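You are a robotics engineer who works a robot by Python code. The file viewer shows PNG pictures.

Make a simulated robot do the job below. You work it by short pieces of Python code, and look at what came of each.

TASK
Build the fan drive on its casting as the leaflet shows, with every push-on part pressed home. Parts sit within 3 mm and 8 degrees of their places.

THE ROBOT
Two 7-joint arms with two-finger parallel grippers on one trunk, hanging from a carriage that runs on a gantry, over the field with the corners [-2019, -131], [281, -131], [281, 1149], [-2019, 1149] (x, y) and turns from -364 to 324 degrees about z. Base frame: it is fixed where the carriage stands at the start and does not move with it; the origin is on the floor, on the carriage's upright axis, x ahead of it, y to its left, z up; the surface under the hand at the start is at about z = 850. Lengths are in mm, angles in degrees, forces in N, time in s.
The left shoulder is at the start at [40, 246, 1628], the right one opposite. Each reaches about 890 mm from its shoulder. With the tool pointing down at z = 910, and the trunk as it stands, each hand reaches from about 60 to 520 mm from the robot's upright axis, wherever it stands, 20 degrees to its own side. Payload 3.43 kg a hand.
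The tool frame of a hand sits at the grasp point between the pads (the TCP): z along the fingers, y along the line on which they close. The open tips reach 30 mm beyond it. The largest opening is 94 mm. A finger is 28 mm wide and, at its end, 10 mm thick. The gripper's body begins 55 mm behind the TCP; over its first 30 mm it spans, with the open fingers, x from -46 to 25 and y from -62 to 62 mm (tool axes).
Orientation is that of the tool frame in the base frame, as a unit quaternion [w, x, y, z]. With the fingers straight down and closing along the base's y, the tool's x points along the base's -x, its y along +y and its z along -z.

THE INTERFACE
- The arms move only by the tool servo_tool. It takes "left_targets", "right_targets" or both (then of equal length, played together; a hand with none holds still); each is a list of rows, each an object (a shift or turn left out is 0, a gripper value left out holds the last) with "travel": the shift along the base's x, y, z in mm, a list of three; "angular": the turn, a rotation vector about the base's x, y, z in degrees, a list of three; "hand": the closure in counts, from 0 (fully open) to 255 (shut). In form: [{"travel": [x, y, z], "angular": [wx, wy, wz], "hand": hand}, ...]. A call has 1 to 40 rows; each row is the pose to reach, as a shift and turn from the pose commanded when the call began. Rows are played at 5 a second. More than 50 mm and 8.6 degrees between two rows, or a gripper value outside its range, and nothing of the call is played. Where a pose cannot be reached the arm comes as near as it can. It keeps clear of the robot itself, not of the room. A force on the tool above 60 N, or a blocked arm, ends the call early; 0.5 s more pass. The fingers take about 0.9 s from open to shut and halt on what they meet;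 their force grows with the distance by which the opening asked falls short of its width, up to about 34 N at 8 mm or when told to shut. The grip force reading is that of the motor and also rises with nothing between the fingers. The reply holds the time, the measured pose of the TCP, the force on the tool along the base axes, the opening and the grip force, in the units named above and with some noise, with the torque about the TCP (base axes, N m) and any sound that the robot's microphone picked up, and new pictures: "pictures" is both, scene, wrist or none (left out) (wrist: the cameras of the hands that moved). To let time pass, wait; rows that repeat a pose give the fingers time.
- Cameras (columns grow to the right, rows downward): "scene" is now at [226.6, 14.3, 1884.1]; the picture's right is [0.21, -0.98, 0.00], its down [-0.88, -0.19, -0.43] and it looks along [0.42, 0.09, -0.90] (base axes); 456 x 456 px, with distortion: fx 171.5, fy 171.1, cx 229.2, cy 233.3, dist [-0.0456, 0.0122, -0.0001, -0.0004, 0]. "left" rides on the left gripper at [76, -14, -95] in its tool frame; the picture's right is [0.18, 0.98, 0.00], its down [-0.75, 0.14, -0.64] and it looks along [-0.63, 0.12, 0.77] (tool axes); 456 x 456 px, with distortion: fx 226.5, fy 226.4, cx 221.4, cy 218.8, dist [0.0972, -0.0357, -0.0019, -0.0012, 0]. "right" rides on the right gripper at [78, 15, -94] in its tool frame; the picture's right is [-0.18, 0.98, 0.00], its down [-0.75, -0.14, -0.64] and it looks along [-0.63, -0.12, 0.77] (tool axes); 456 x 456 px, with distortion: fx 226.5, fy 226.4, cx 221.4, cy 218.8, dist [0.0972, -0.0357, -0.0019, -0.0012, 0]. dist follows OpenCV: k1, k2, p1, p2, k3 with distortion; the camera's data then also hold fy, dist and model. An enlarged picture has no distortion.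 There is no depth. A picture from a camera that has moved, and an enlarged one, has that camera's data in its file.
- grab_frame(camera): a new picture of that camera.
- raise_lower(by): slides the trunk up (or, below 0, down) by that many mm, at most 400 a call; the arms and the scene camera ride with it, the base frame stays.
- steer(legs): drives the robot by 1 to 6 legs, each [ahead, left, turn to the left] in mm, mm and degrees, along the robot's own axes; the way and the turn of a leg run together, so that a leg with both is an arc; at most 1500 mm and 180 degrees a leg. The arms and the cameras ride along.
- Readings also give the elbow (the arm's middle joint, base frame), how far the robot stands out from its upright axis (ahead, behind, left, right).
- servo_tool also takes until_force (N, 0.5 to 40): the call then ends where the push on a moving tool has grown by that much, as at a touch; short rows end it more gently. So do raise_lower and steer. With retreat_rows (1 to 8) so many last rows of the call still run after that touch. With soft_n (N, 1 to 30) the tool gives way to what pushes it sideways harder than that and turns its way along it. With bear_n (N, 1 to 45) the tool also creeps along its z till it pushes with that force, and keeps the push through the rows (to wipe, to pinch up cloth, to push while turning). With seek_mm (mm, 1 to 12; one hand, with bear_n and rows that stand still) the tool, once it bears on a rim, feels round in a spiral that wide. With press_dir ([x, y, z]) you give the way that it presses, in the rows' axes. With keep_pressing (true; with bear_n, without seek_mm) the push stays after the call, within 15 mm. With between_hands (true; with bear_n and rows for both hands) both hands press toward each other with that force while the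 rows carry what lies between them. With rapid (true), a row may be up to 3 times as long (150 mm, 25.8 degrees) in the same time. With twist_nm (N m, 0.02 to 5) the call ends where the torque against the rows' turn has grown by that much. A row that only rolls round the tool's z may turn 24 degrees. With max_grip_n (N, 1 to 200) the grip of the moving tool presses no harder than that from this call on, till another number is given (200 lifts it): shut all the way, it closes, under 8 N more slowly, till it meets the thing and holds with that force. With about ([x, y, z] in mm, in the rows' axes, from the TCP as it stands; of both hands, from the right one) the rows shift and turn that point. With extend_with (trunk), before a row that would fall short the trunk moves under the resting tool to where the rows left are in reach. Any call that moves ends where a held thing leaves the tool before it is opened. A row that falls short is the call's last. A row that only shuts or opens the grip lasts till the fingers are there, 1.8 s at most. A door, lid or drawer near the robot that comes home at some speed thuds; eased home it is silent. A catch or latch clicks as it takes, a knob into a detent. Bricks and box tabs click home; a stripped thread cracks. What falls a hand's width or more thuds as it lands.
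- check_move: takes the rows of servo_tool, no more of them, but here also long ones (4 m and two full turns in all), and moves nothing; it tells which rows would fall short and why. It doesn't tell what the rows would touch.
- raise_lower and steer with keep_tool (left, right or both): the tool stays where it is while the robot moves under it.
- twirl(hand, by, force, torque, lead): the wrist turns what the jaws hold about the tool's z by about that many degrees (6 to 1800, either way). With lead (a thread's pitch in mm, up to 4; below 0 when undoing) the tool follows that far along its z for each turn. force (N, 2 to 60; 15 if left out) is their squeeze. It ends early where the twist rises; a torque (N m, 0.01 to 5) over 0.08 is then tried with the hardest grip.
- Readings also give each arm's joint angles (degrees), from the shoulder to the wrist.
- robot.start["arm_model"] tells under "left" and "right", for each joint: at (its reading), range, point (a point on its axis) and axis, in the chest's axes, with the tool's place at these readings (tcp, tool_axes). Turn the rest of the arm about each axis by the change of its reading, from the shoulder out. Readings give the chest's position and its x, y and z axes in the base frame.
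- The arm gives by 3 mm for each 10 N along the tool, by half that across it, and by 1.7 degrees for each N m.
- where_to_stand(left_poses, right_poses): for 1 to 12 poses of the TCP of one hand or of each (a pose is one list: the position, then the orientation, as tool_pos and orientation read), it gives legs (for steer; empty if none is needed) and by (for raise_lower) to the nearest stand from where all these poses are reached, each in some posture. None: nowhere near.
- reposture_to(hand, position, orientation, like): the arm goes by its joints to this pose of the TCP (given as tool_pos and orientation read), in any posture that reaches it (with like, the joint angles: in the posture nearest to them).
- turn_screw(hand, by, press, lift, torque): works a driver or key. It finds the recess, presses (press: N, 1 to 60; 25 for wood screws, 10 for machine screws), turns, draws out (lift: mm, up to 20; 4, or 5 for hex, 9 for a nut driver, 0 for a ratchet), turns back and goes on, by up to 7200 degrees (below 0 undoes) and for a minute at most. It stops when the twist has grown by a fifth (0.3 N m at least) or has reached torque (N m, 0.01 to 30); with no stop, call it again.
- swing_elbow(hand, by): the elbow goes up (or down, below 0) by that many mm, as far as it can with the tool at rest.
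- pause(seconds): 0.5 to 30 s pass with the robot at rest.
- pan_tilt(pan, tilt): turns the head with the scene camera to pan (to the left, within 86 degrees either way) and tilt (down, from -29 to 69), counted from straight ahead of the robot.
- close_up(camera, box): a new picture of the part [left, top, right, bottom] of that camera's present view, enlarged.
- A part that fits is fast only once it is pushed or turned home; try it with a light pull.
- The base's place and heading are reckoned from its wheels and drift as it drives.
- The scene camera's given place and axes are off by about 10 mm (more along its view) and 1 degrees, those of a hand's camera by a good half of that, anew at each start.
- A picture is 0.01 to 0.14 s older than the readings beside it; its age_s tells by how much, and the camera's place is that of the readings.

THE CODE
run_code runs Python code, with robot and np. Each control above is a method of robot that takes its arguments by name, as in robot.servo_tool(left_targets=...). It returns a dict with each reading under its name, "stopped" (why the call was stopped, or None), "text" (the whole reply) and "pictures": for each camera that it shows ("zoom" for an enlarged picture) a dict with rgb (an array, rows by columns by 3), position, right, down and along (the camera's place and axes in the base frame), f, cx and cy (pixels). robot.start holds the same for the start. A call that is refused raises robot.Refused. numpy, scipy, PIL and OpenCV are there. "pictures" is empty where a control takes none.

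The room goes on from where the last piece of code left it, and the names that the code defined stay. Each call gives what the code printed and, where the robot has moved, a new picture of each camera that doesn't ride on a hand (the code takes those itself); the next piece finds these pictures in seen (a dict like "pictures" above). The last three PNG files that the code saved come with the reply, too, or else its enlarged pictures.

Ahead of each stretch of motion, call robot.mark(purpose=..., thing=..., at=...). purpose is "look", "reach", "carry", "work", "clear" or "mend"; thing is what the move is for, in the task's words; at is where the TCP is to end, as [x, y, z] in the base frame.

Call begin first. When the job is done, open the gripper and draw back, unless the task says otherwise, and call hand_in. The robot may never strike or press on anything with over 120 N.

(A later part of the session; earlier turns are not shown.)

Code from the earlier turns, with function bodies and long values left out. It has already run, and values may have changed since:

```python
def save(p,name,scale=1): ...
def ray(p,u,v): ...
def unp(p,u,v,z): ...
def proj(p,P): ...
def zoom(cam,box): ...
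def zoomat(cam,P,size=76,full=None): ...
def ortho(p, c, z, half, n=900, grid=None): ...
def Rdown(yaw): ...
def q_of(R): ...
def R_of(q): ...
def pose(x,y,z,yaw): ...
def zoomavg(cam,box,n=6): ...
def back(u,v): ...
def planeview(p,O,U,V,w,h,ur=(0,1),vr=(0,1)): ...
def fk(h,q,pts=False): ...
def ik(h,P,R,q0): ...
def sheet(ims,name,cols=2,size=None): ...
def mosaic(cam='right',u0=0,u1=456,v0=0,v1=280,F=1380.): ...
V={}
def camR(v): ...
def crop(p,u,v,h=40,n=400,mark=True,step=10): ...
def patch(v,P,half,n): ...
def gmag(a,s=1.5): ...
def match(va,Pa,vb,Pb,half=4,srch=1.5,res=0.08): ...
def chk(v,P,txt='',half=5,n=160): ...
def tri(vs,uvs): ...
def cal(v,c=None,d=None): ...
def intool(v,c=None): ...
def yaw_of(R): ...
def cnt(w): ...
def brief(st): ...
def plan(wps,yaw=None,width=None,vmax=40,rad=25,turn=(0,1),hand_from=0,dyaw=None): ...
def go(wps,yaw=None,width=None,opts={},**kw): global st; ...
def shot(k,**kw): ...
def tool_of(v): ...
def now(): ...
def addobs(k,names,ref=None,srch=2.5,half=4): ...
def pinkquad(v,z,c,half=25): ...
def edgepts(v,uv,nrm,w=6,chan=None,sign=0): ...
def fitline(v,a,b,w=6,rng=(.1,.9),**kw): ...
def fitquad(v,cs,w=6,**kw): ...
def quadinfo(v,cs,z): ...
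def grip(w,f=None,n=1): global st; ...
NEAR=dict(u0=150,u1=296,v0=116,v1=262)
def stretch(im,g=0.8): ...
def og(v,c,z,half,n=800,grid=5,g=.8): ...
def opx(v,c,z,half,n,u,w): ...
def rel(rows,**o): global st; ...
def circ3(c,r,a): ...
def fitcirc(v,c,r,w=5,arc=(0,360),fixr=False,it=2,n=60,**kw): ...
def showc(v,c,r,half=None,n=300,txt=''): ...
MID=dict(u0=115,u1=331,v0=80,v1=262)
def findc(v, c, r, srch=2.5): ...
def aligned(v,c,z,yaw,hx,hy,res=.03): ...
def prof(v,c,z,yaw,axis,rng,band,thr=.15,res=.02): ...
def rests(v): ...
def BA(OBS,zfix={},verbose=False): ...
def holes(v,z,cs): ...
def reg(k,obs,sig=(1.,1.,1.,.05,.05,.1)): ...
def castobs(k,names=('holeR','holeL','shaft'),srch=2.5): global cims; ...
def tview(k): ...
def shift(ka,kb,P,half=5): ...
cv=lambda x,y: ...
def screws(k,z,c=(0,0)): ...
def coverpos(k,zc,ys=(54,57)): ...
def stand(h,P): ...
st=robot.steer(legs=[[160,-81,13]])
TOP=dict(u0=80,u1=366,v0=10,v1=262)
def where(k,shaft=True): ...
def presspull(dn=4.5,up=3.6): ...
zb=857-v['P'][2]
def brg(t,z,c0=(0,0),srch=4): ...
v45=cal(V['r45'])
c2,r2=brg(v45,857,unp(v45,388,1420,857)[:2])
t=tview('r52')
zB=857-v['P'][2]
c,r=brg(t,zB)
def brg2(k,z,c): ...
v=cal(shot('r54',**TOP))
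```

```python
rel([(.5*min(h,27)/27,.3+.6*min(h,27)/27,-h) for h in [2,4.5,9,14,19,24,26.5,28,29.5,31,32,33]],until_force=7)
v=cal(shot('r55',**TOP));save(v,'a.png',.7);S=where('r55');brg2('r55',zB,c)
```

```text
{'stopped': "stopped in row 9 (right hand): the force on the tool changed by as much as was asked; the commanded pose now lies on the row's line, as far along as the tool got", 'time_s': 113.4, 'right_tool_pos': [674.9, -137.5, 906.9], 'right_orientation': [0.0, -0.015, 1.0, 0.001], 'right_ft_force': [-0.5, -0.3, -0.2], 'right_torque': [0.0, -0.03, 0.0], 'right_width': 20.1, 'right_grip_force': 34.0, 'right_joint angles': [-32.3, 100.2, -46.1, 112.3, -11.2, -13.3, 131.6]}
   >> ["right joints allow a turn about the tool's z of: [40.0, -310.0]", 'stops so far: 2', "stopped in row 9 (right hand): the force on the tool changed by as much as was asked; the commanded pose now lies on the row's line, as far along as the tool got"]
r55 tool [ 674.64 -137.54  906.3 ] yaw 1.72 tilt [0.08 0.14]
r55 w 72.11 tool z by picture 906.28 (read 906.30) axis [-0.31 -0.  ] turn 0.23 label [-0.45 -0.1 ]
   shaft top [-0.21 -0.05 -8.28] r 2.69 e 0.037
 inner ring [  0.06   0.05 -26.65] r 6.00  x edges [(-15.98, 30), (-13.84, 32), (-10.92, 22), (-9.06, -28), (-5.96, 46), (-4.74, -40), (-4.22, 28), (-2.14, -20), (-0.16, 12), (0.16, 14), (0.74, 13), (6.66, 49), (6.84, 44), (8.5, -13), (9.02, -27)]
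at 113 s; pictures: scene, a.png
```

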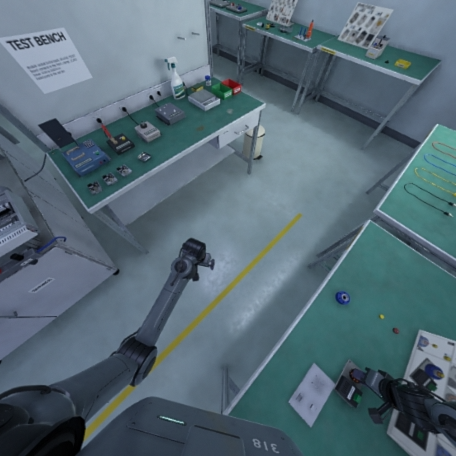

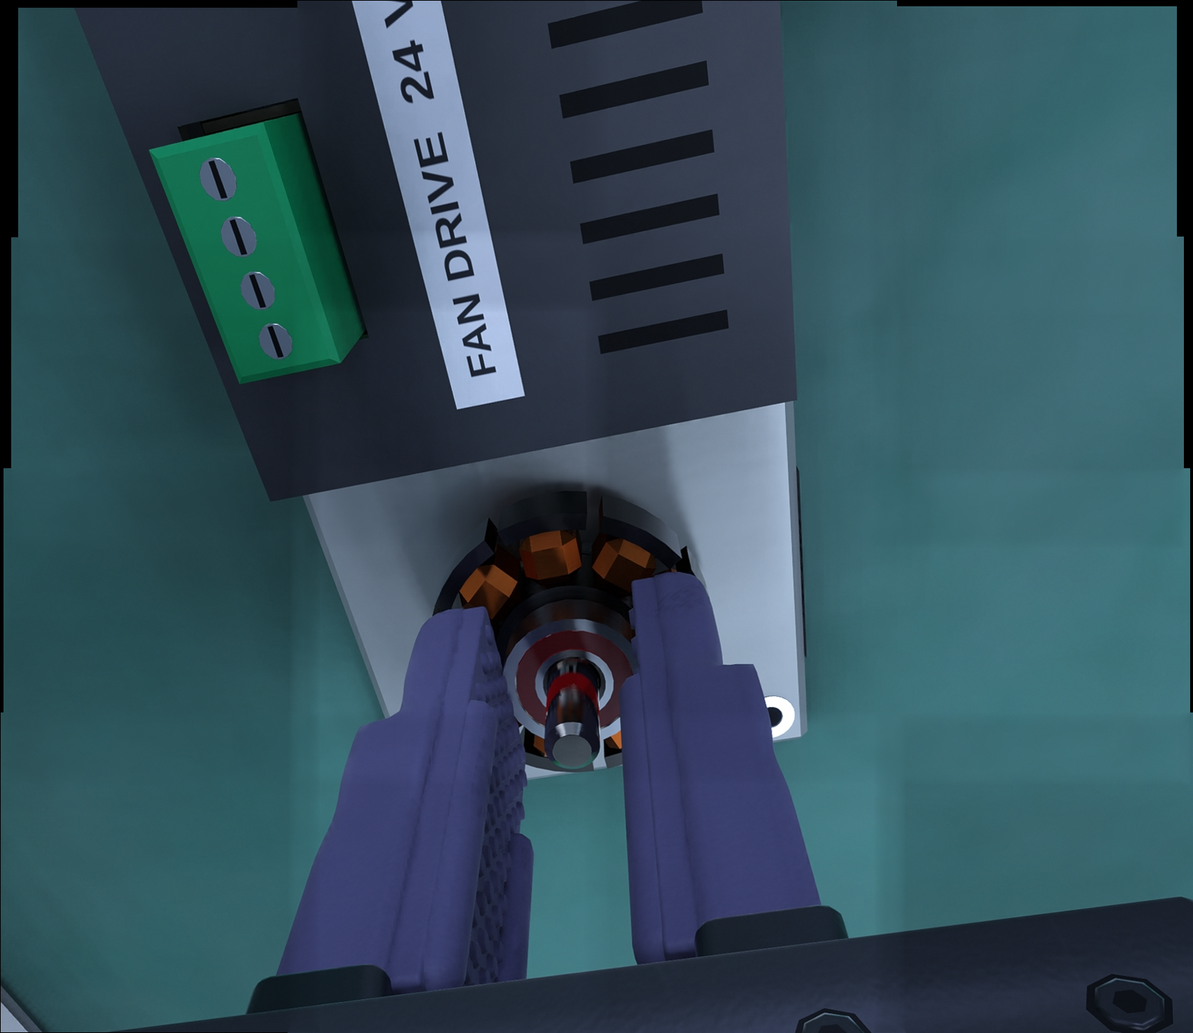

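```python
robot.mark(purpose='work',thing='first bearing',at=[674.7,-137.6,905.7])
rel([(0,0,-2.5),(0,0,-5),(0,0,-6.8),(0,0,-6.8)])
v=cal(shot('r56',**TOP));save(v,'a.png',.5);S=where('r56');brg2('r56',zB,c)
```

```text
{'stopped': None, 'time_s': 114.2, 'right_tool_pos': [672.9, -137.3, 905.7], 'right_orientation': [-0.001, -0.015, 1.0, 0.001], 'right_ft_force': [-2.9, 0.7, 17.3], 'right_torque': [-0.04, 0.12, 0.04], 'right_width': 20.2, 'right_grip_force': 34.0, 'right_joint angles': [-32.2, 99.8, -45.9, 112.1, -11.7, -13.1, 131.5]}
   >> ["right joints allow a turn about the tool's z of: [40.0, -310.0]", 'stops so far: 2']
r56 tool [ 673.8  -137.88  905.56] yaw 1.80 tilt [-0.07  0.15]
r56 w 72.13 tool z by picture 905.51 (read 905.56) axis [-0.41  0.08] turn 0.21 label [-0.55 -0.  ]
   shaft top [-0.4   0.03 -7.51] r 2.64 e 0.019
 inner ring [  0.43   0.01 -26.65] r 6.03  x edges [(-15.72, 30), (-13.56, 38), (-10.62, 20), (-8.76, -28), (-5.64, 50), (-4.4, -55), (-3.88, 20), (-1.82, -19), (0.32, 14), (7.08, 43), (7.22, 50), (9.52, -30)]
at 114 s; pictures: scene, a.png
```

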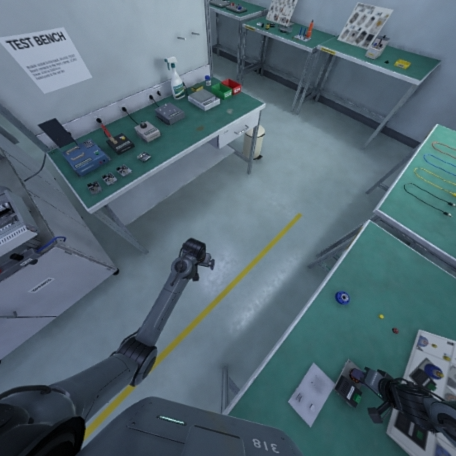

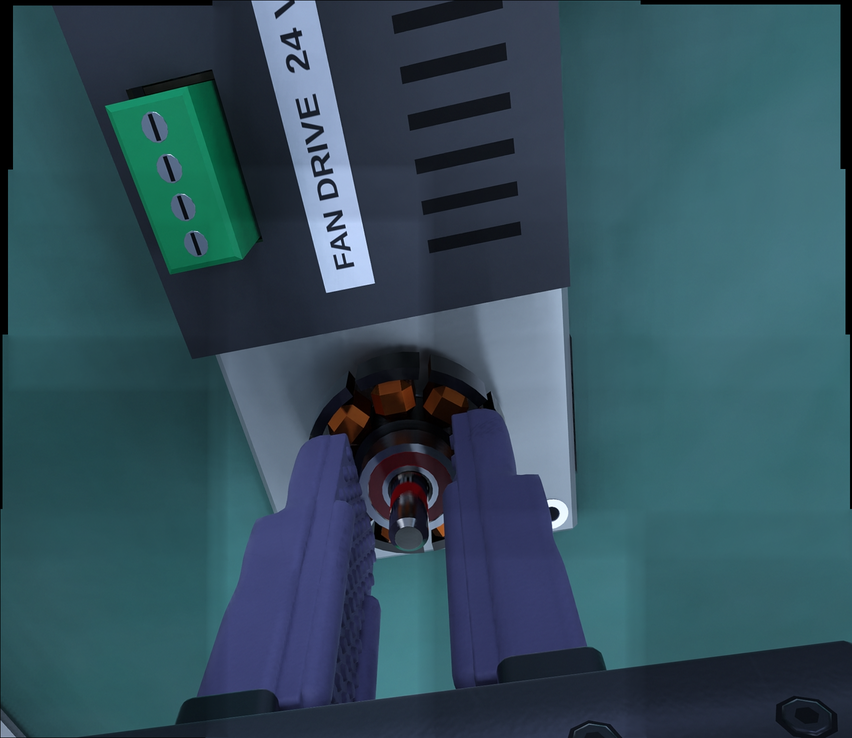

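```python
rel([(0,0,3.5),(0,0,6.2),(0,0,6.2,None,27)])
rel([(0,0,10),(0,0,13.5),(0,0,13.5,None,12.5)])
rel([(0,0,-h) for h in [2,5,8,11,14,17]],until_force=32)
v=cal(shot('r57',**TOP));save(v,'a.png',.7);S=where('r57',False)
```

```text
{'stopped': None, 'time_s': 115.3, 'right_tool_pos': [672.0, -137.6, 905.5], 'right_orientation': [0.001, -0.015, 1.0, 0.001], 'right_ft_force': [-0.5, -0.1, -0.5], 'right_torque': [0.03, -0.02, 0.0], 'right_width': 27.5, 'right_grip_force': 0.1, 'right_joint angles': [-32.3, 100.0, -46.4, 112.1, -11.0, -13.2, 131.4]}
   >> ["right joints allow a turn about the tool's z of: [40.0, -310.0]", 'stops so far: 2']
{'stopped': None, 'time_s': 116.7, 'right_tool_pos': [672.9, -137.8, 919.6], 'right_orientation': [0.001, -0.015, 1.0, 0.001], 'right_ft_force': [0.3, -0.2, 0.9], 'right_torque': [0.04, 0.01, -0.01], 'right_width': 12.3, 'right_grip_force': 0.1, 'right_joint angles': [-31.9, 103.2, -47.9, 114.4, -9.5, -12.8, 132.8]}
   >> ["right joints allow a turn about the tool's z of: [40.0, -310.0]", 'stops so far: 2']
{'stopped': None, 'time_s': 118.2, 'right_tool_pos': [672.8, -136.8, 910.0], 'right_orientation': [0.0, -0.016, 1.0, 0.0], 'right_ft_force': [-3.4, 2.6, 21.3], 'right_torque': [-0.08, 0.07, -0.06], 'right_width': 12.3, 'right_grip_force': 0.0, 'right_joint angles': [-31.9, 100.6, -46.7, 112.8, -11.2, -13.2, 131.8]}
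   >> ["right joints allow a turn about the tool's z of: [40.0, -310.0]", 'stops so far: 2']
r57 tool [ 673.43 -137.02  909.6 ] yaw 1.82 tilt [0.04 0.03]
r57 w 72.11 tool z by picture 909.59 (read 909.60) axis [0.49 0.18] turn 0.18 label [0.35 0.1 ]
at 118 s; pictures: scene, a.png
```

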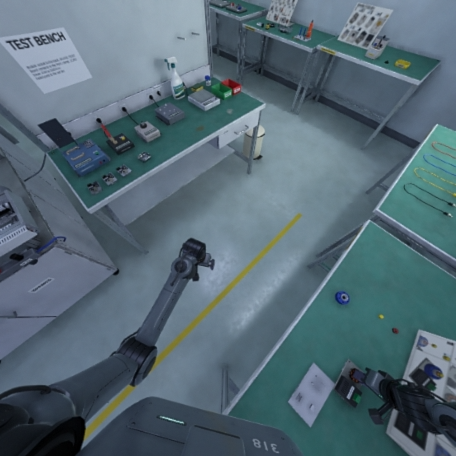

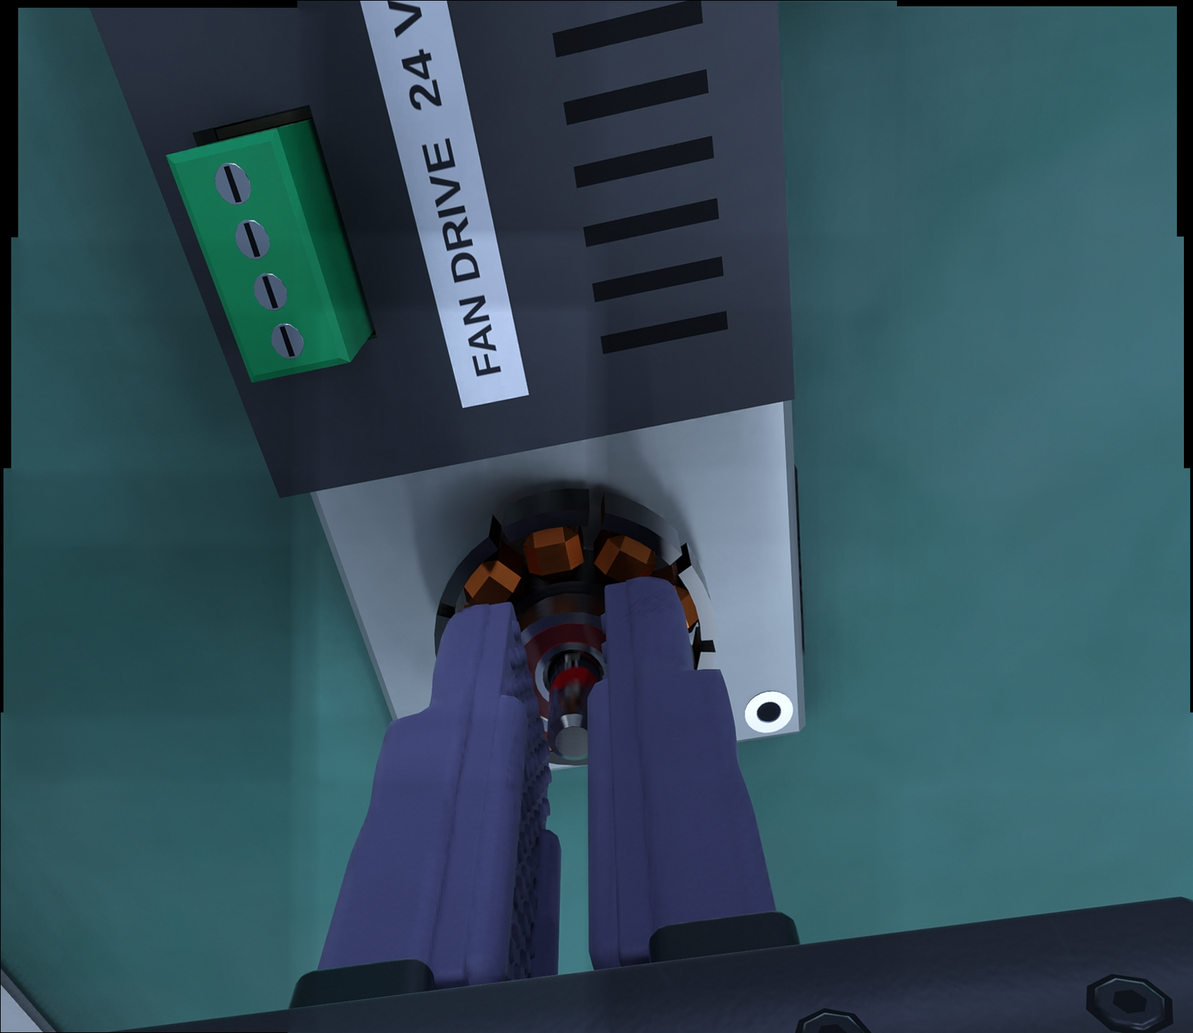

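```python
rel([(.3,-.2,-2.5),(.6,-.4,-5)])
v44,v45=cal(V['r44']),cal(V['r45'])
H=[]
for a,b in [((421,124),(1064,436)),((516,154),(1165,438)),((371,203),(982,514)),((413,297),(999,582))]:
    P,e=tri([v44,v45],[2*np.array(a)+.5,2*np.array(b)+.5]);H.append(P);print(P,e)
zr=np.mean(H,0)[2];HH=np.array([unp(v44,*(2*np.array(a)+.5),zr) for a in [(421,124),(516,154),(548,255),(496,319),(413,297),(371,203)]]);RC=HH.mean(0);print(RC,np.linalg.norm(HH-RC,axis=1),np.degrees(np.arctan2(*(HH-RC)[:,1::-1].T))%60)
print('hub top',tri([v44,v45],[(908,462),(2196,1062)]))
robot.mark(purpose='reach',thing='rotor',at=[float(RC[0]),float(RC[1]),889])
rel([(-.6,.4,8),(-.6,.4,14,None,30)])
go([[673.5,-137.5,946],[RC[0],RC[1],940],[RC[0],RC[1],916]],21.5,76,rad=20,hand_from=.1,turn=(.15,.85))
v=cal(shot('r58',u0=80,u1=366,v0=80,v1=262));save(v,'a.png',.7);t=tview('r58');og(t,[0,0],zr-v['P'][2],40,800,5,.6).save('b.png')
```

```text
{'stopped': None, 'time_s': 118.7, 'right_tool_pos': [672.9, -136.8, 910.0], 'right_orientation': [-0.001, -0.016, 1.0, 0.0], 'right_ft_force': [-7.0, 4.9, 40.4], 'right_torque': [-0.06, 0.11, -0.08], 'right_width': 12.3, 'right_grip_force': 0.0, 'right_joint angles': [-31.8, 100.5, -46.5, 112.7, -11.5, -13.1, 131.8]}
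   >> ["right joints allow a turn about the tool's z of: [40.0, -310.0]", 'stops so far: 2']
[875.64  35.97 870.34] [array([-1.4,  3.4]), array([ 2.2, -3.4])]
[878.8   57.24 870.01] [array([-1.4,  3.1]), array([ 2.3, -3.2])]
[892.56  22.67 870.33] [array([-1.5,  3. ]), array([ 1.8, -3.1])]
[912.67  30.6  869.99] [array([-1.2,  2.1]), array([ 1.4, -2.3])]
[895.37  44.12 870.17] [21.58 21.52 21.49 21.48 21.55 21.51] [21.78 21.79 21.53 21.9  21.96 21.67]
hub top (array([894.41,  43.94, 878.85]), [array([-1.1,  2.1]), array([ 1.5, -2.2])])
{'stopped': None, 'time_s': 119.8, 'right_tool_pos': [673.9, -137.4, 912.4], 'right_orientation': [-0.002, -0.016, 1.0, 0.002], 'right_ft_force': [-0.2, 0.0, 0.2], 'right_torque': [0.02, -0.02, 0.0], 'right_width': 30.3, 'right_grip_force': 0.1, 'right_joint angles': [-31.6, 101.4, -47.1, 113.1, -11.1, -12.8, 132.2]}
   >> ["right joints allow a turn about the tool's z of: [40.0, -310.0]", 'stops so far: 2']
{'stopped': None, 'time_s': 122.4, 'right_tool_pos': [894.9, 44.5, 914.9], 'right_orientation': [0.001, -0.185, 0.983, 0.001], 'right_ft_force': [-0.1, -0.4, -0.5], 'right_torque': [-0.02, 0.01, -0.02], 'right_width': 76.6, 'right_grip_force': 0.0, 'right_joint angles': [22.5, 58.3, -35.4, 75.8, -73.2, -25.7, 100.0]}
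   >> ["right joints allow a turn about the tool's z of: [80.0, -280.0]", 'stops so far: 2']
r58 tool [895.6   43.9  914.71] yaw 21.34 tilt [0.14 0.17]
at 122 s; pictures: scene, a.png, b.png
```

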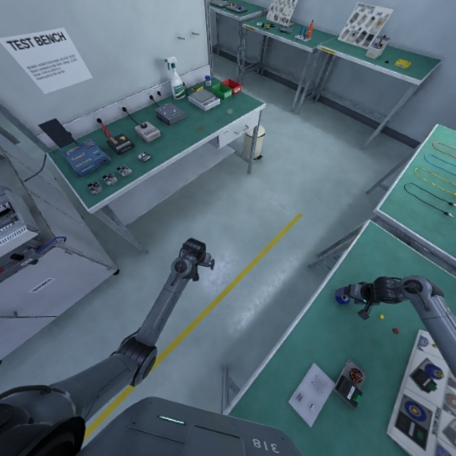

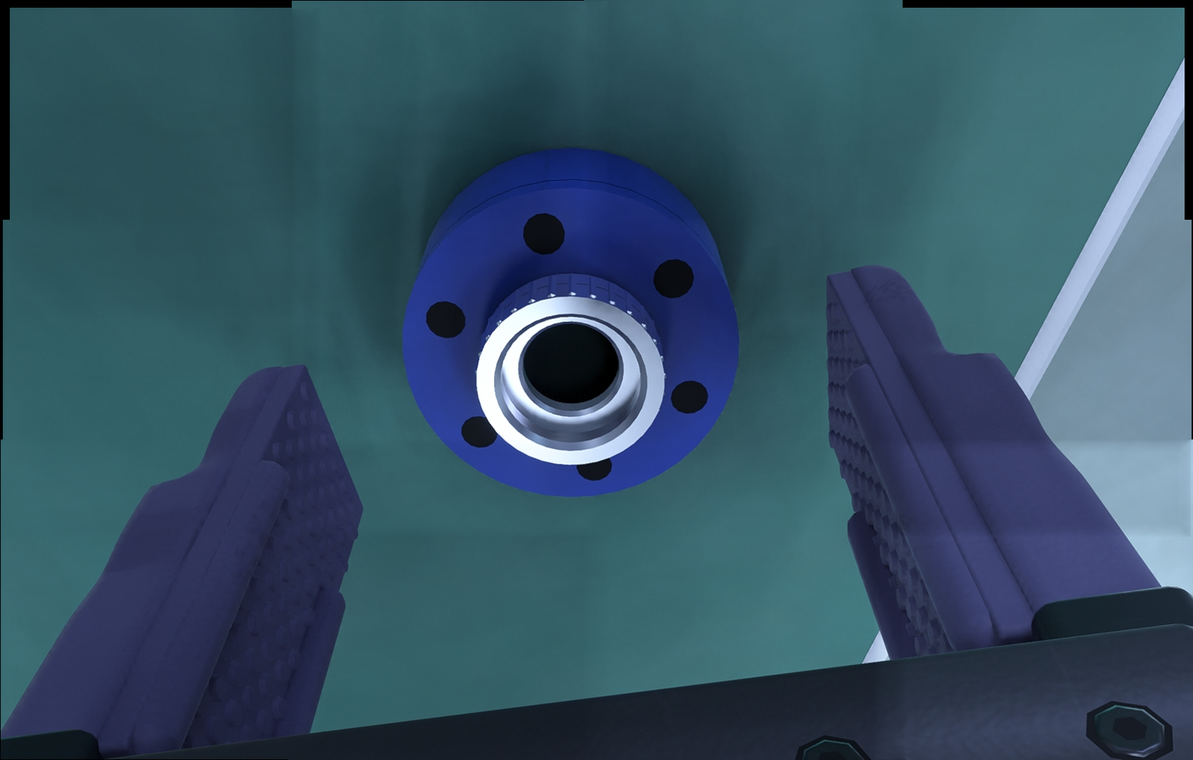

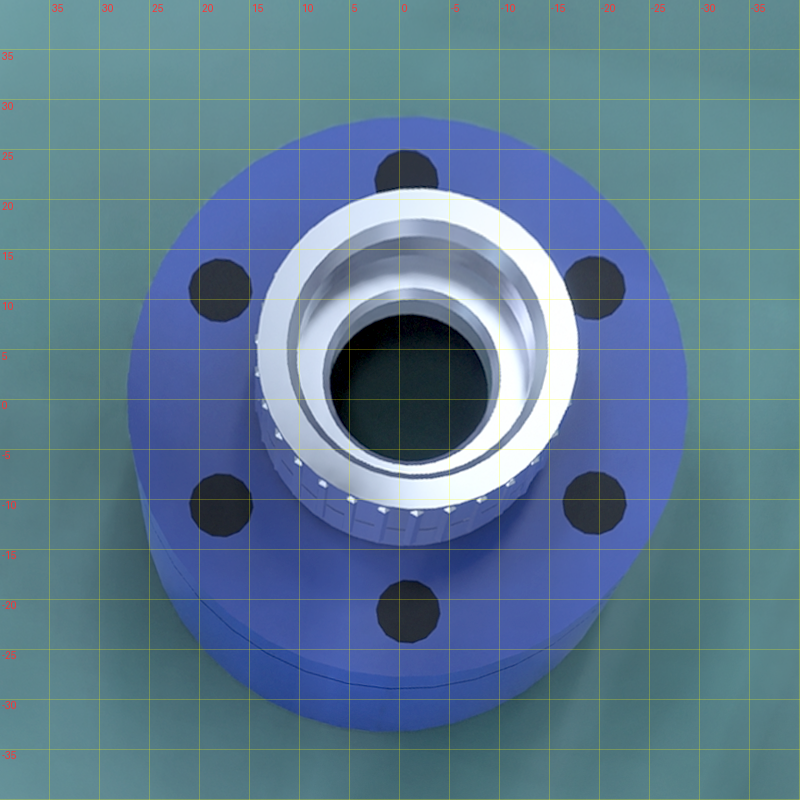

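```python
rel([(.5,-.6,-10,.3,68),(.5,-.6,-21,.3,68),(.5,-.6,-28,.3,68),(.5,-.6,-28,.3,0)],max_grip_n=32)
v=cal(shot('r59',**MID));zR=870.1-v['P'][2]
def rotor(k,z):
    t=tview(k);P=np.array([fitcirc(t,findc(t,np.array([21.55*np.cos(a),21.55*np.sin(a),z]),3.15,2.5),3.15,w=2)[0] for a in np.radians([120,180,240])])
    a=np.radians([120,180,240]);U=np.exp(1j*a);Z=P[:,0]+1j*P[:,1];(c,s),*_=np.linalg.lstsq(np.c_[np.ones(3),U],Z,rcond=None);print('rotor',np.round([c.real,c.imag],2),'r %.2f turn %.2f'%(abs(s),np.degrees(np.angle(s))),prof(t,[0,0],z,0,'x',(-38,31),(-1,1),.3))
rotor('r59',zR)
if 53<st['right_width']<57:
    robot.mark(purpose='carry',thing='rotor',at=[674,-137,896])
    go([[895.8,43.5,950],[674.2,-137,950],[674.2,-137,938]],2.0,rad=30,turn=(.1,.85))
    v=cal(shot('r60',**TOP));save(v,'a.png',.7);S=where('r60',False);rotor('r60',zR)
```

```text
{'stopped': None, 'time_s': 124.4, 'right_tool_pos': [895.5, 45.5, 887.6], 'right_orientation': [0.001, -0.189, 0.982, 0.001], 'right_ft_force': [0.4, 0.7, -0.6], 'right_torque': [-0.04, 0.02, -0.01], 'right_width': 55.3, 'right_grip_force': 34.3, 'right_joint angles': [22.2, 56.1, -36.8, 71.6, -69.4, -26.1, 95.8]}
   >> ["right joints allow a turn about the tool's z of: [340.0, -290.0]", 'stops so far: 2']
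r59 tool [895.94  44.62 887.79] yaw 21.82 tilt [0.2  0.16]
rotor [0.8  0.13] r 21.63 turn -0.11 [(-17.68, 90), (-9.82, -95), (-9.5, 226), (-6.48, -228), (-6.06, 251), (-5.68, -295), (9.14, 107), (10.94, 125), (18.0, 101), (19.94, 101), (22.94, -249)]
{'stopped': None, 'time_s': 127.0, 'right_tool_pos': [672.5, -139.4, 938.7], 'right_orientation': [0.001, -0.017, 1.0, -0.001], 'right_ft_force': [-0.7, 0.1, -2.0], 'right_torque': [-0.02, 0.0, -0.01], 'right_width': 55.3, 'right_grip_force': 33.9, 'right_joint angles': [-15.3, 104.3, -61.4, 117.2, -12.8, -12.9, 131.6]}
   >> ["right joints allow a turn about the tool's z of: [40.0, -320.0]", 'stops so far: 2']
r60 tool [ 673.06 -138.94  938.64] yaw 1.95 tilt [ 0.14 -0.15]
r60 w 72.56 tool z by picture 937.59 (read 938.64) axis [0.73 1.15] turn 0.08 label [0.8  1.05]
rotor [0.83 0.13] r 21.60 turn -0.08 [(-33.84, 121), (-28.8, -93), (-28.64, 92), (-23.9, -81), (-17.62, 72), (-14.12, 79), (-9.8, -85), (-6.46, -71), (-6.0, 100), (-5.64, -115), (-5.34, 149), (-3.8, -124), (22.98, -213), (25.48, 73)]
at 127 s; pictures: scene, a.png
```

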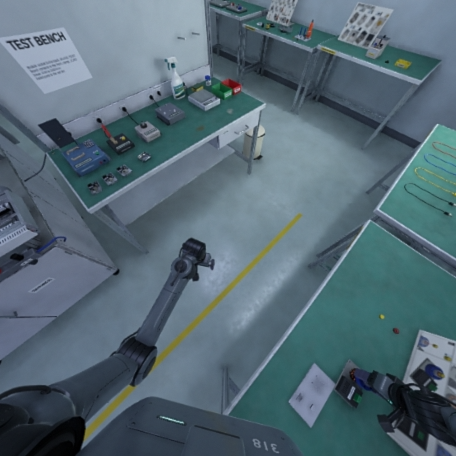

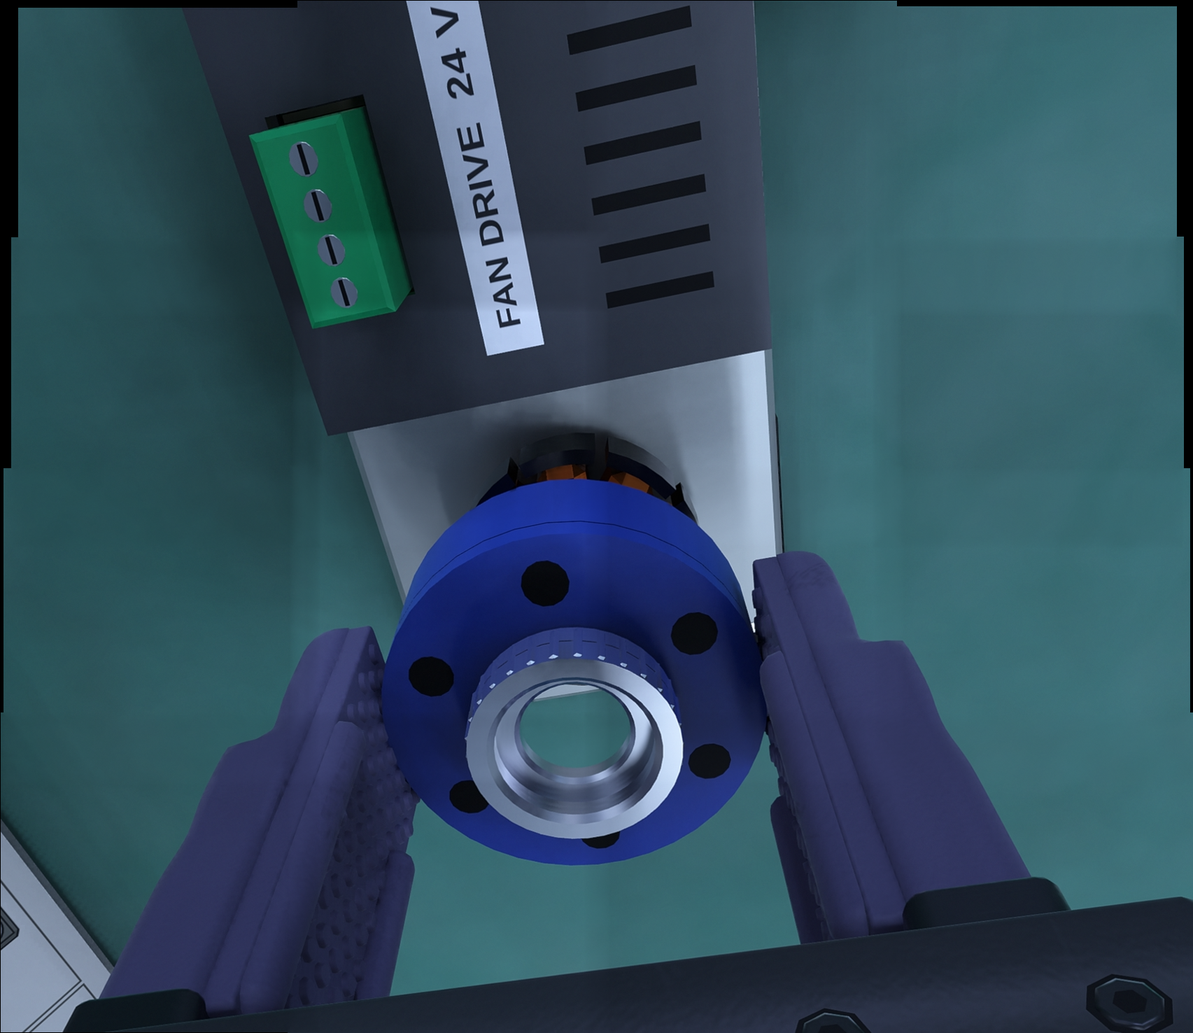

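```python
rel([(0,1,-6),(0.2,1.2,-17),(0.3,1.3,-25)])
v=cal(shot('r61',**TOP));save(v,'a.png',.5);S=where('r61')
```

```text
{'stopped': None, 'time_s': 128.1, 'right_tool_pos': [674.9, -138.0, 912.7], 'right_orientation': [0.001, -0.017, 1.0, -0.001], 'right_ft_force': [-0.7, 0.4, -1.0], 'right_torque': [-0.02, 0.02, 0.0], 'right_width': 55.3, 'right_grip_force': 33.8, 'right_joint angles': [-15.4, 99.4, -60.3, 113.3, -14.3, -13.6, 129.9]}
   >> ["right joints allow a turn about the tool's z of: [40.0, -310.0]", 'stops so far: 2']
r61 tool [ 674.23 -137.6   913.23] yaw 1.95 tilt [ 0.18 -0.1 ]
r61 w 72.63 tool z by picture 912.21 (read 913.23) axis [0.04 0.36] turn 0.07 label [0.15 0.2 ]
   shaft top [  0.11   0.22 -14.21] r 2.72 e 0.002
at 128 s; pictures: scene, a.png
```

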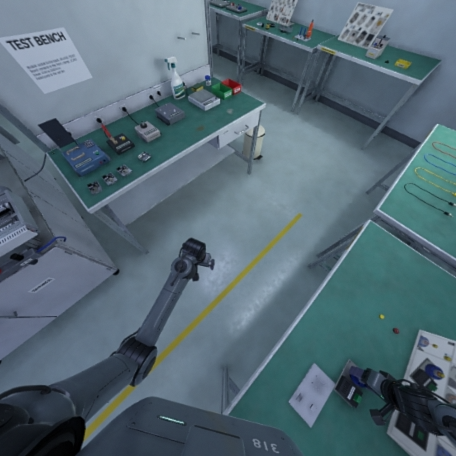

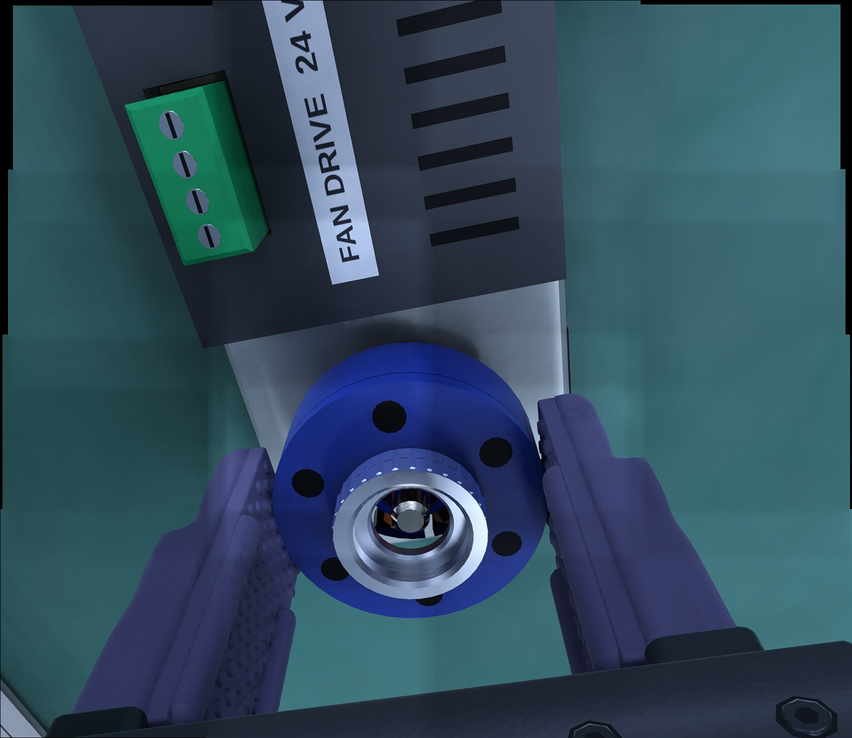

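```python
rel([(-.4,.15,-h) for h in [2,6,9,12,14.5,16,17.5,19,20.5,22]],until_force=8)
v=cal(shot('r62',**TOP));save(v,'a.png',.7);S=where('r62');rotor('r62',zR)
```

```text
{'stopped': "stopped in row 7 (right hand): the force on the tool changed by as much as was asked; the commanded pose now lies on the row's line, as far along as the tool got", 'time_s': 130.0, 'right_tool_pos': [674.9, -137.3, 897.0], 'right_orientation': [0.001, -0.017, 1.0, 0.0], 'right_ft_force': [-0.8, -1.0, 0.5], 'right_torque': [-0.01, 0.02, 0.01], 'right_width': 55.3, 'right_grip_force': 33.8, 'right_joint angles': [-15.3, 96.5, -59.7, 110.8, -15.1, -14.0, 128.8]}
   >> ["right joints allow a turn about the tool's z of: [40.0, -300.0]", 'stops so far: 2', "stopped in row 7 (right hand): the force on the tool changed by as much as was asked; the commanded pose now lies on the row's line, as far along as the tool got"]
r62 tool [ 674.52 -137.66  897.79] yaw 2.04 tilt [ 0.19 -0.03]
r62 w 72.63 tool z by picture 896.89 (read 897.79) axis [-0.37 -0.04] turn 0.06 label [-0.3  -0.18]
   shaft top [-0.31 -0.16  1.11] r 2.68 e 0.028
rotor [0.83 0.13] r 21.60 turn -0.08 [(-28.64, 68), (-23.9, -101), (-17.62, 92), (-14.12, 110), (-9.8, -93), (-6.44, -138), (-5.98, 107), (-5.64, -137), (-5.36, 116), (-4.34, -126), (18.04, 104), (22.98, -222), (25.48, 76)]
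at 130 s; pictures: scene, a.png
```

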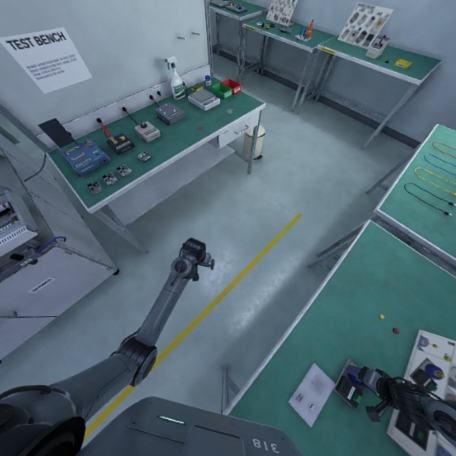

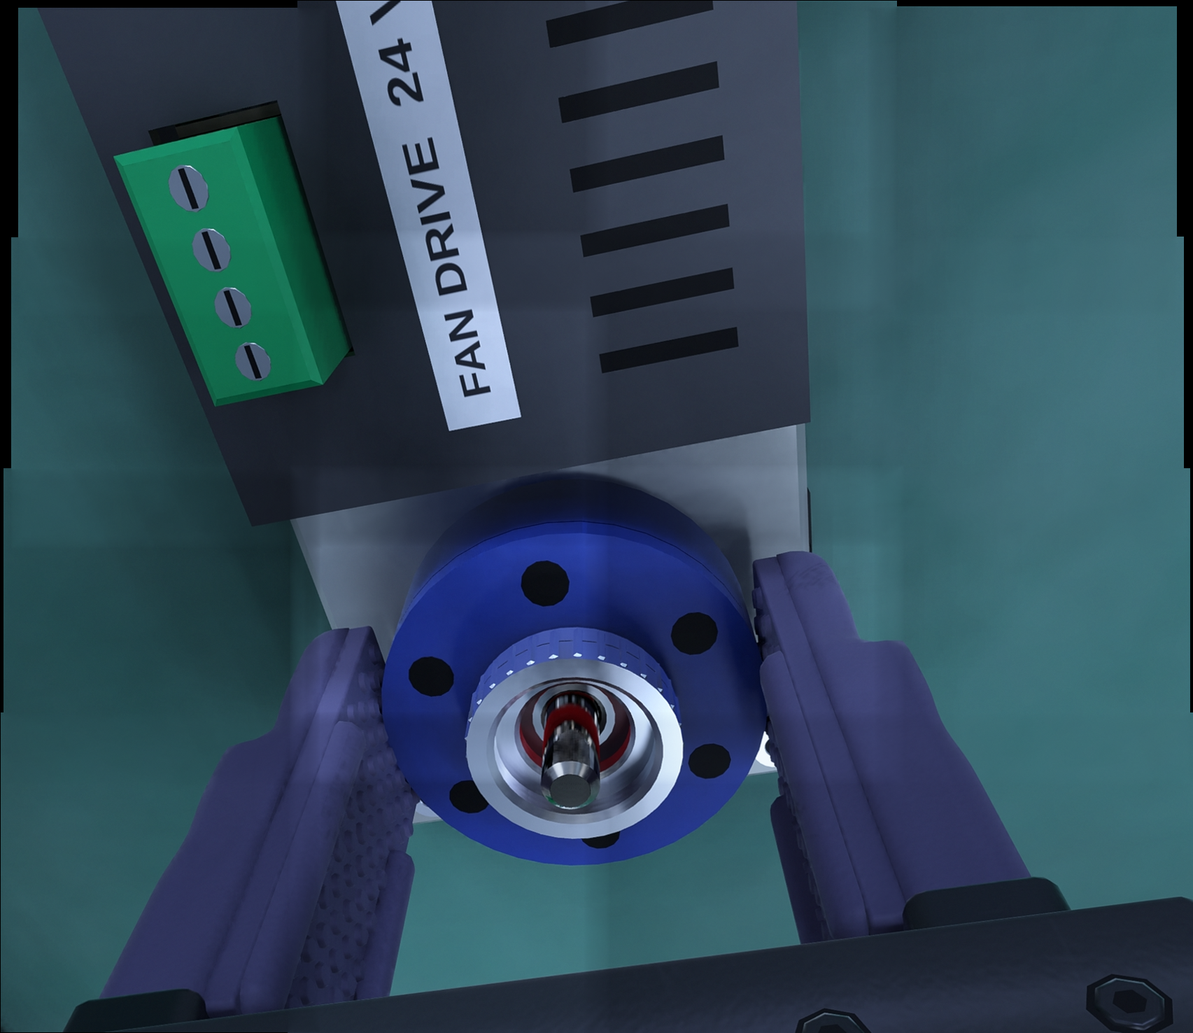

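```python
robot.mark(purpose='work',thing='rotor',at=[674.3,-137.5,897])
rel([(.2,0,-2.5),(.5,0,-5.5),(.5,0,-5.5)])
v=cal(shot('r63',**TOP));S=where('r63');rotor('r63',zR)
if 'heard' not in st['text']:
    rel([(-.3,0,3),(-.5,0,5.2),(-.5,0,5.2,None,68)])
    robot.mark(purpose='reach',thing='second bearing',at=[943.9,-200.4,884])
    go([[674.3,-137.5,946],[943.9,-200.4,930],[943.9,-200.4,898]],2,40,rad=22,hand_from=.3)
    print(st['right_elbow'])
    v=cal(shot('r64'));save(v,'a.png',.5);t=tview('r64');c,r=brg(t,857-v['P'][2])
```

```text
{'stopped': None, 'time_s': 130.8, 'right_tool_pos': [675.0, -137.3, 896.8], 'right_orientation': [0.0, -0.017, 1.0, -0.001], 'right_ft_force': [-2.8, -0.2, 19.4], 'right_torque': [0.02, 0.03, 0.0], 'right_width': 55.3, 'right_grip_force': 34.4, 'right_joint angles': [-15.3, 96.2, -59.6, 110.8, -15.6, -14.1, 128.8]}
   >> ["right joints allow a turn about the tool's z of: [40.0, -300.0]", 'stops so far: 2']
r63 tool [ 674.64 -137.68  897.64] yaw 2.05 tilt [ 0.09 -0.14]
r63 w 72.58 tool z by picture 896.82 (read 897.64) axis [-0.42 -0.04] turn 0.01 label [-0.35 -0.13]
   shaft top [-0.37 -0.19  1.18] r 2.68 e 0.023
rotor [0.83 0.13] r 21.60 turn -0.07 [(-23.9, -101), (-17.62, 92), (-14.12, 109), (-9.8, -94), (-6.44, -139), (-5.98, 113), (-5.64, -144), (-5.36, 117), (-4.34, -128), (18.04, 106), (22.98, -229), (25.48, 79)]
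{'stopped': None, 'time_s': 131.9, 'right_tool_pos': [673.7, -136.4, 897.9], 'right_orientation': [0.001, -0.017, 1.0, -0.001], 'right_ft_force': [-0.6, 0.2, 0.6], 'right_torque': [-0.03, 0.0, 0.0], 'right_width': 67.3, 'right_grip_force': 0.1, 'right_joint angles': [-15.3, 96.3, -59.7, 110.8, -15.2, -14.2, 128.7]}
   >> ["right joints allow a turn about the tool's z of: [40.0, -300.0]", 'stops so far: 2']
{'stopped': None, 'time_s': 134.7, 'right_tool_pos': [944.3, -198.7, 898.1], 'right_orientation': [0.0, -0.017, 1.0, 0.001], 'right_ft_force': [1.0, 0.9, -0.3], 'right_torque': [-0.02, -0.03, 0.0], 'right_width': 40.2, 'right_grip_force': 0.1, 'right_joint angles': [27.5, 63.8, -42.0, 33.9, -64.5, -3.4, 80.0]}
   >> ["right joints allow a turn about the tool's z of: [330.0, -300.0]", 'stops so far: 2']
[696.6, -144.3, 1287.8]
r64 tool [ 945.02 -199.49  898.21] yaw 1.98 tilt [0.09 0.11]
bearing [ -1.82   0.81 -41.21] r 8.91 e 0.024
at 135 s; pictures: scene, a.png
```

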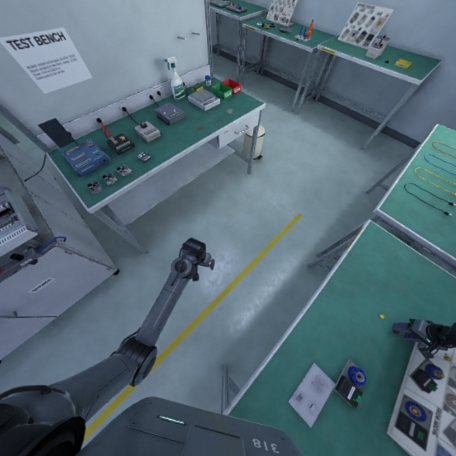

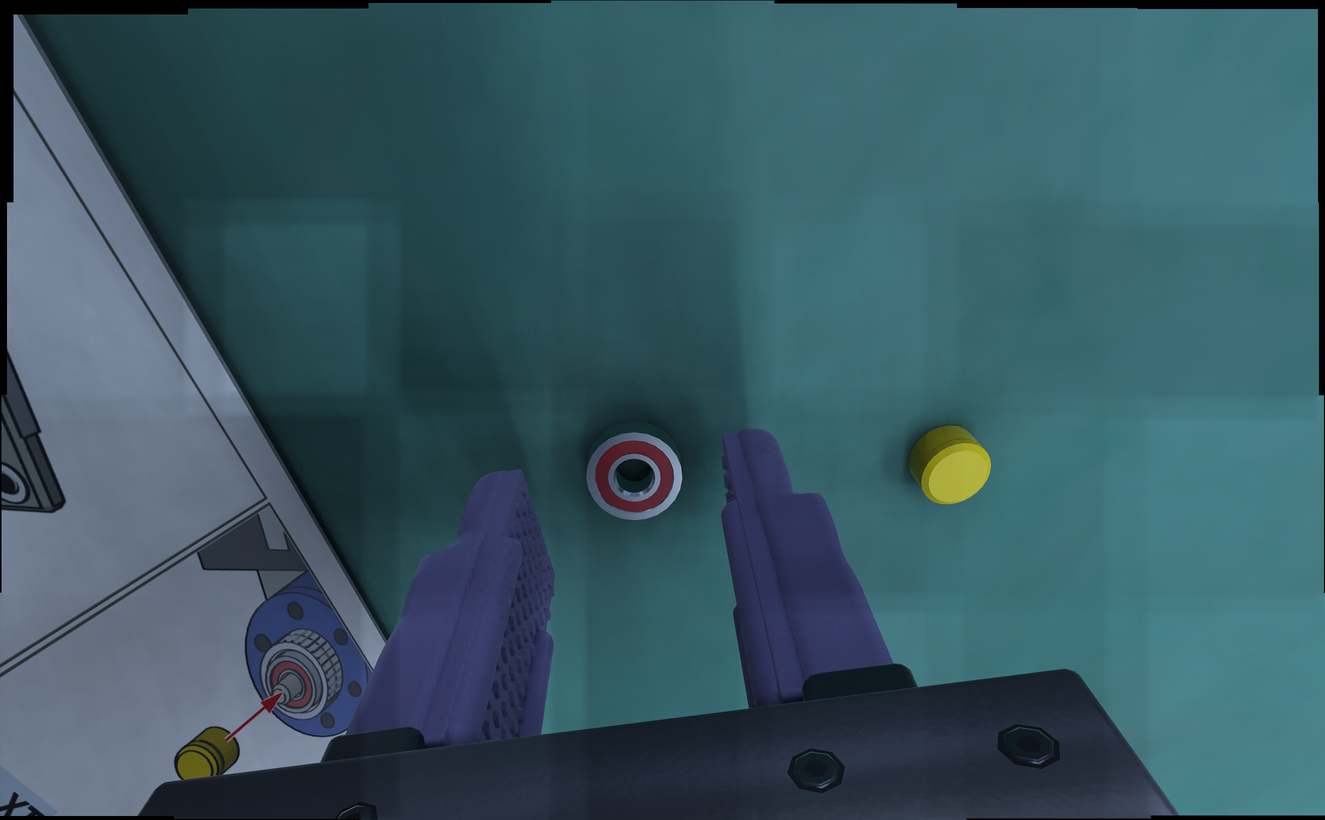

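```python
tx=robot.check_move(right_targets=[{'travel':[-1.6,.7,-13.7]}])['text'];print(tx);assert 'every' in tx
rel([(-1.6,.9,-7,None,32),(-1.6,.9,-13.7,None,32)])
v=cal(shot('r65',**NEAR));t=tview('r65');zB=857-v['P'][2];c,r=brg(t,zB);brg2('r65',zB,c)
if abs(v['P'][2]-884.2)<1.1 and abs(c[1])<2:
    grip(0,25)
    v=cal(shot('r66',**NEAR));t=tview('r66');c,r=brg(t,zB);brg2('r66',zB,c)
save(v,'a.png',.7)
```

```text
every row is in reach
{'stopped': None, 'time_s': 135.6, 'right_tool_pos': [944.2, -198.9, 884.9], 'right_orientation': [0.0, -0.017, 1.0, 0.001], 'right_ft_force': [-0.1, 0.3, -0.7], 'right_torque': [-0.01, 0.01, -0.01], 'right_width': 32.1, 'right_grip_force': 0.0, 'right_joint angles': [29.6, 61.1, -43.9, 28.5, -63.2, -2.7, 77.1]}
   >> ["right joints allow a turn about the tool's z of: [330.0, -300.0]", 'stops so far: 2']
r65 tool [ 943.91 -199.3   884.65] yaw 1.98 tilt [0.08 0.1 ]
bearing [ -0.21   1.12 -27.65] r 9.00 e 0.031
 inner ring [ -0.03   1.08 -27.65] r 6.03  x edges [(-10.96, 49), (-9.1, -49), (-5.9, 62), (-4.7, -60), (-4.26, -33), (3.42, 46), (5.64, -36), (5.88, -53), (8.66, 73), (10.86, -106)]
{'stopped': None, 'time_s': 137.3, 'right_tool_pos': [944.0, -198.9, 884.8], 'right_orientation': [0.0, -0.017, 1.0, 0.001], 'right_ft_force': [0.2, 0.6, -0.2], 'right_torque': [0.02, -0.01, 0.02], 'right_width': 20.7, 'right_grip_force': 20.7, 'right_joint angles': [29.6, 61.1, -43.9, 28.5, -63.2, -2.8, 77.1]}
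   >> ['right_mean force: [0.02, 0.06, -0.25]', "right joints allow a turn about the tool's z of: [330.0, -300.0]", 'stops so far: 2']
r66 tool [ 943.75 -199.32  884.54] yaw 1.98 tilt [0.07 0.1 ]
bearing [  0.04   0.22 -27.65] r 9.05 e 0.041
 inner ring [  0.23   0.17 -27.65] r 6.03  x edges [(-10.78, 56), (-8.94, -67), (-5.78, 96), (-4.56, -87), (3.84, 83), (6.2, -105), (8.96, 98), (9.34, 43), (11.18, -112)]
at 137 s; pictures: scene, a.png
```

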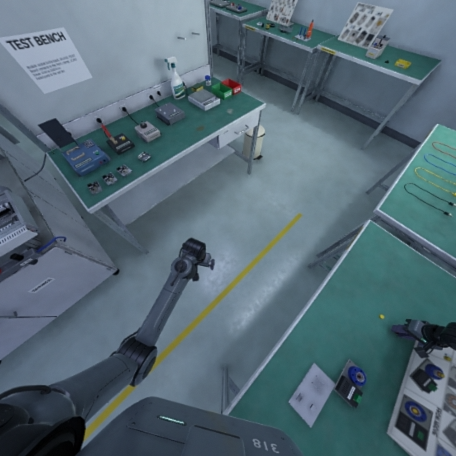

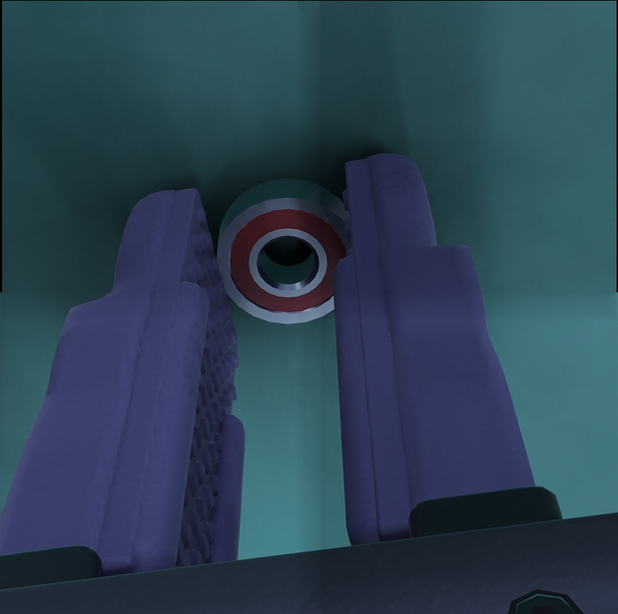

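```python
robot.mark(purpose='carry',thing='second bearing',at=[674.2,-137.6,919])
go([[943.8,-199.3,925],[800,-166,948],[674.2,-137.6,948],[674.2,-137.6,937]],2.0,rad=30)
v=cal(shot('r67',**TOP));save(v,'a.png',.7);S=where('r67',False);brg2('r67',zB,c)
t=tview('r67');zz=879.5-v['P'][2];rotor('r67',zz)
```

```text
{'stopped': None, 'time_s': 139.8, 'right_tool_pos': [673.0, -138.2, 935.5], 'right_orientation': [0.0, -0.017, 1.0, 0.001], 'right_ft_force': [0.8, 0.7, -0.6], 'right_torque': [0.0, -0.01, 0.01], 'right_width': 20.7, 'right_grip_force': 20.4, 'right_joint angles': [-17.0, 104.2, -59.9, 116.9, -12.5, -12.6, 131.7]}
   >> ["right joints allow a turn about the tool's z of: [40.0, -310.0]", 'stops so far: 2']
r67 tool [ 673.49 -138.92  935.8 ] yaw 1.98 tilt [0.  0.1]
r67 w 72.12 tool z by picture 935.75 (read 935.80) axis [0.42 0.27] turn 0.01 label [0.25 0.35]
 inner ring [  0.35   0.04 -27.65] r 6.03  x edges [(-13.42, -44), (-10.66, 74), (-8.8, -81), (-5.66, 107), (-4.44, -81), (0.72, -68), (3.96, 77), (5.12, 44), (6.32, -134), (9.08, 90), (9.44, 77), (11.3, -87)]
rotor [1.36 0.58] r 21.55 turn -0.17 [(-34.04, 57), (-26.64, 53), (-23.32, -65), (-17.06, 59), (-13.56, 72), (-10.68, 82), (-10.36, -143), (-7.18, -96), (-5.64, -51), (-4.96, 47), (-3.72, -47), (9.82, 44), (26.92, 98), (29.54, -61)]
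at 140 s; pictures: scene, a.png
```

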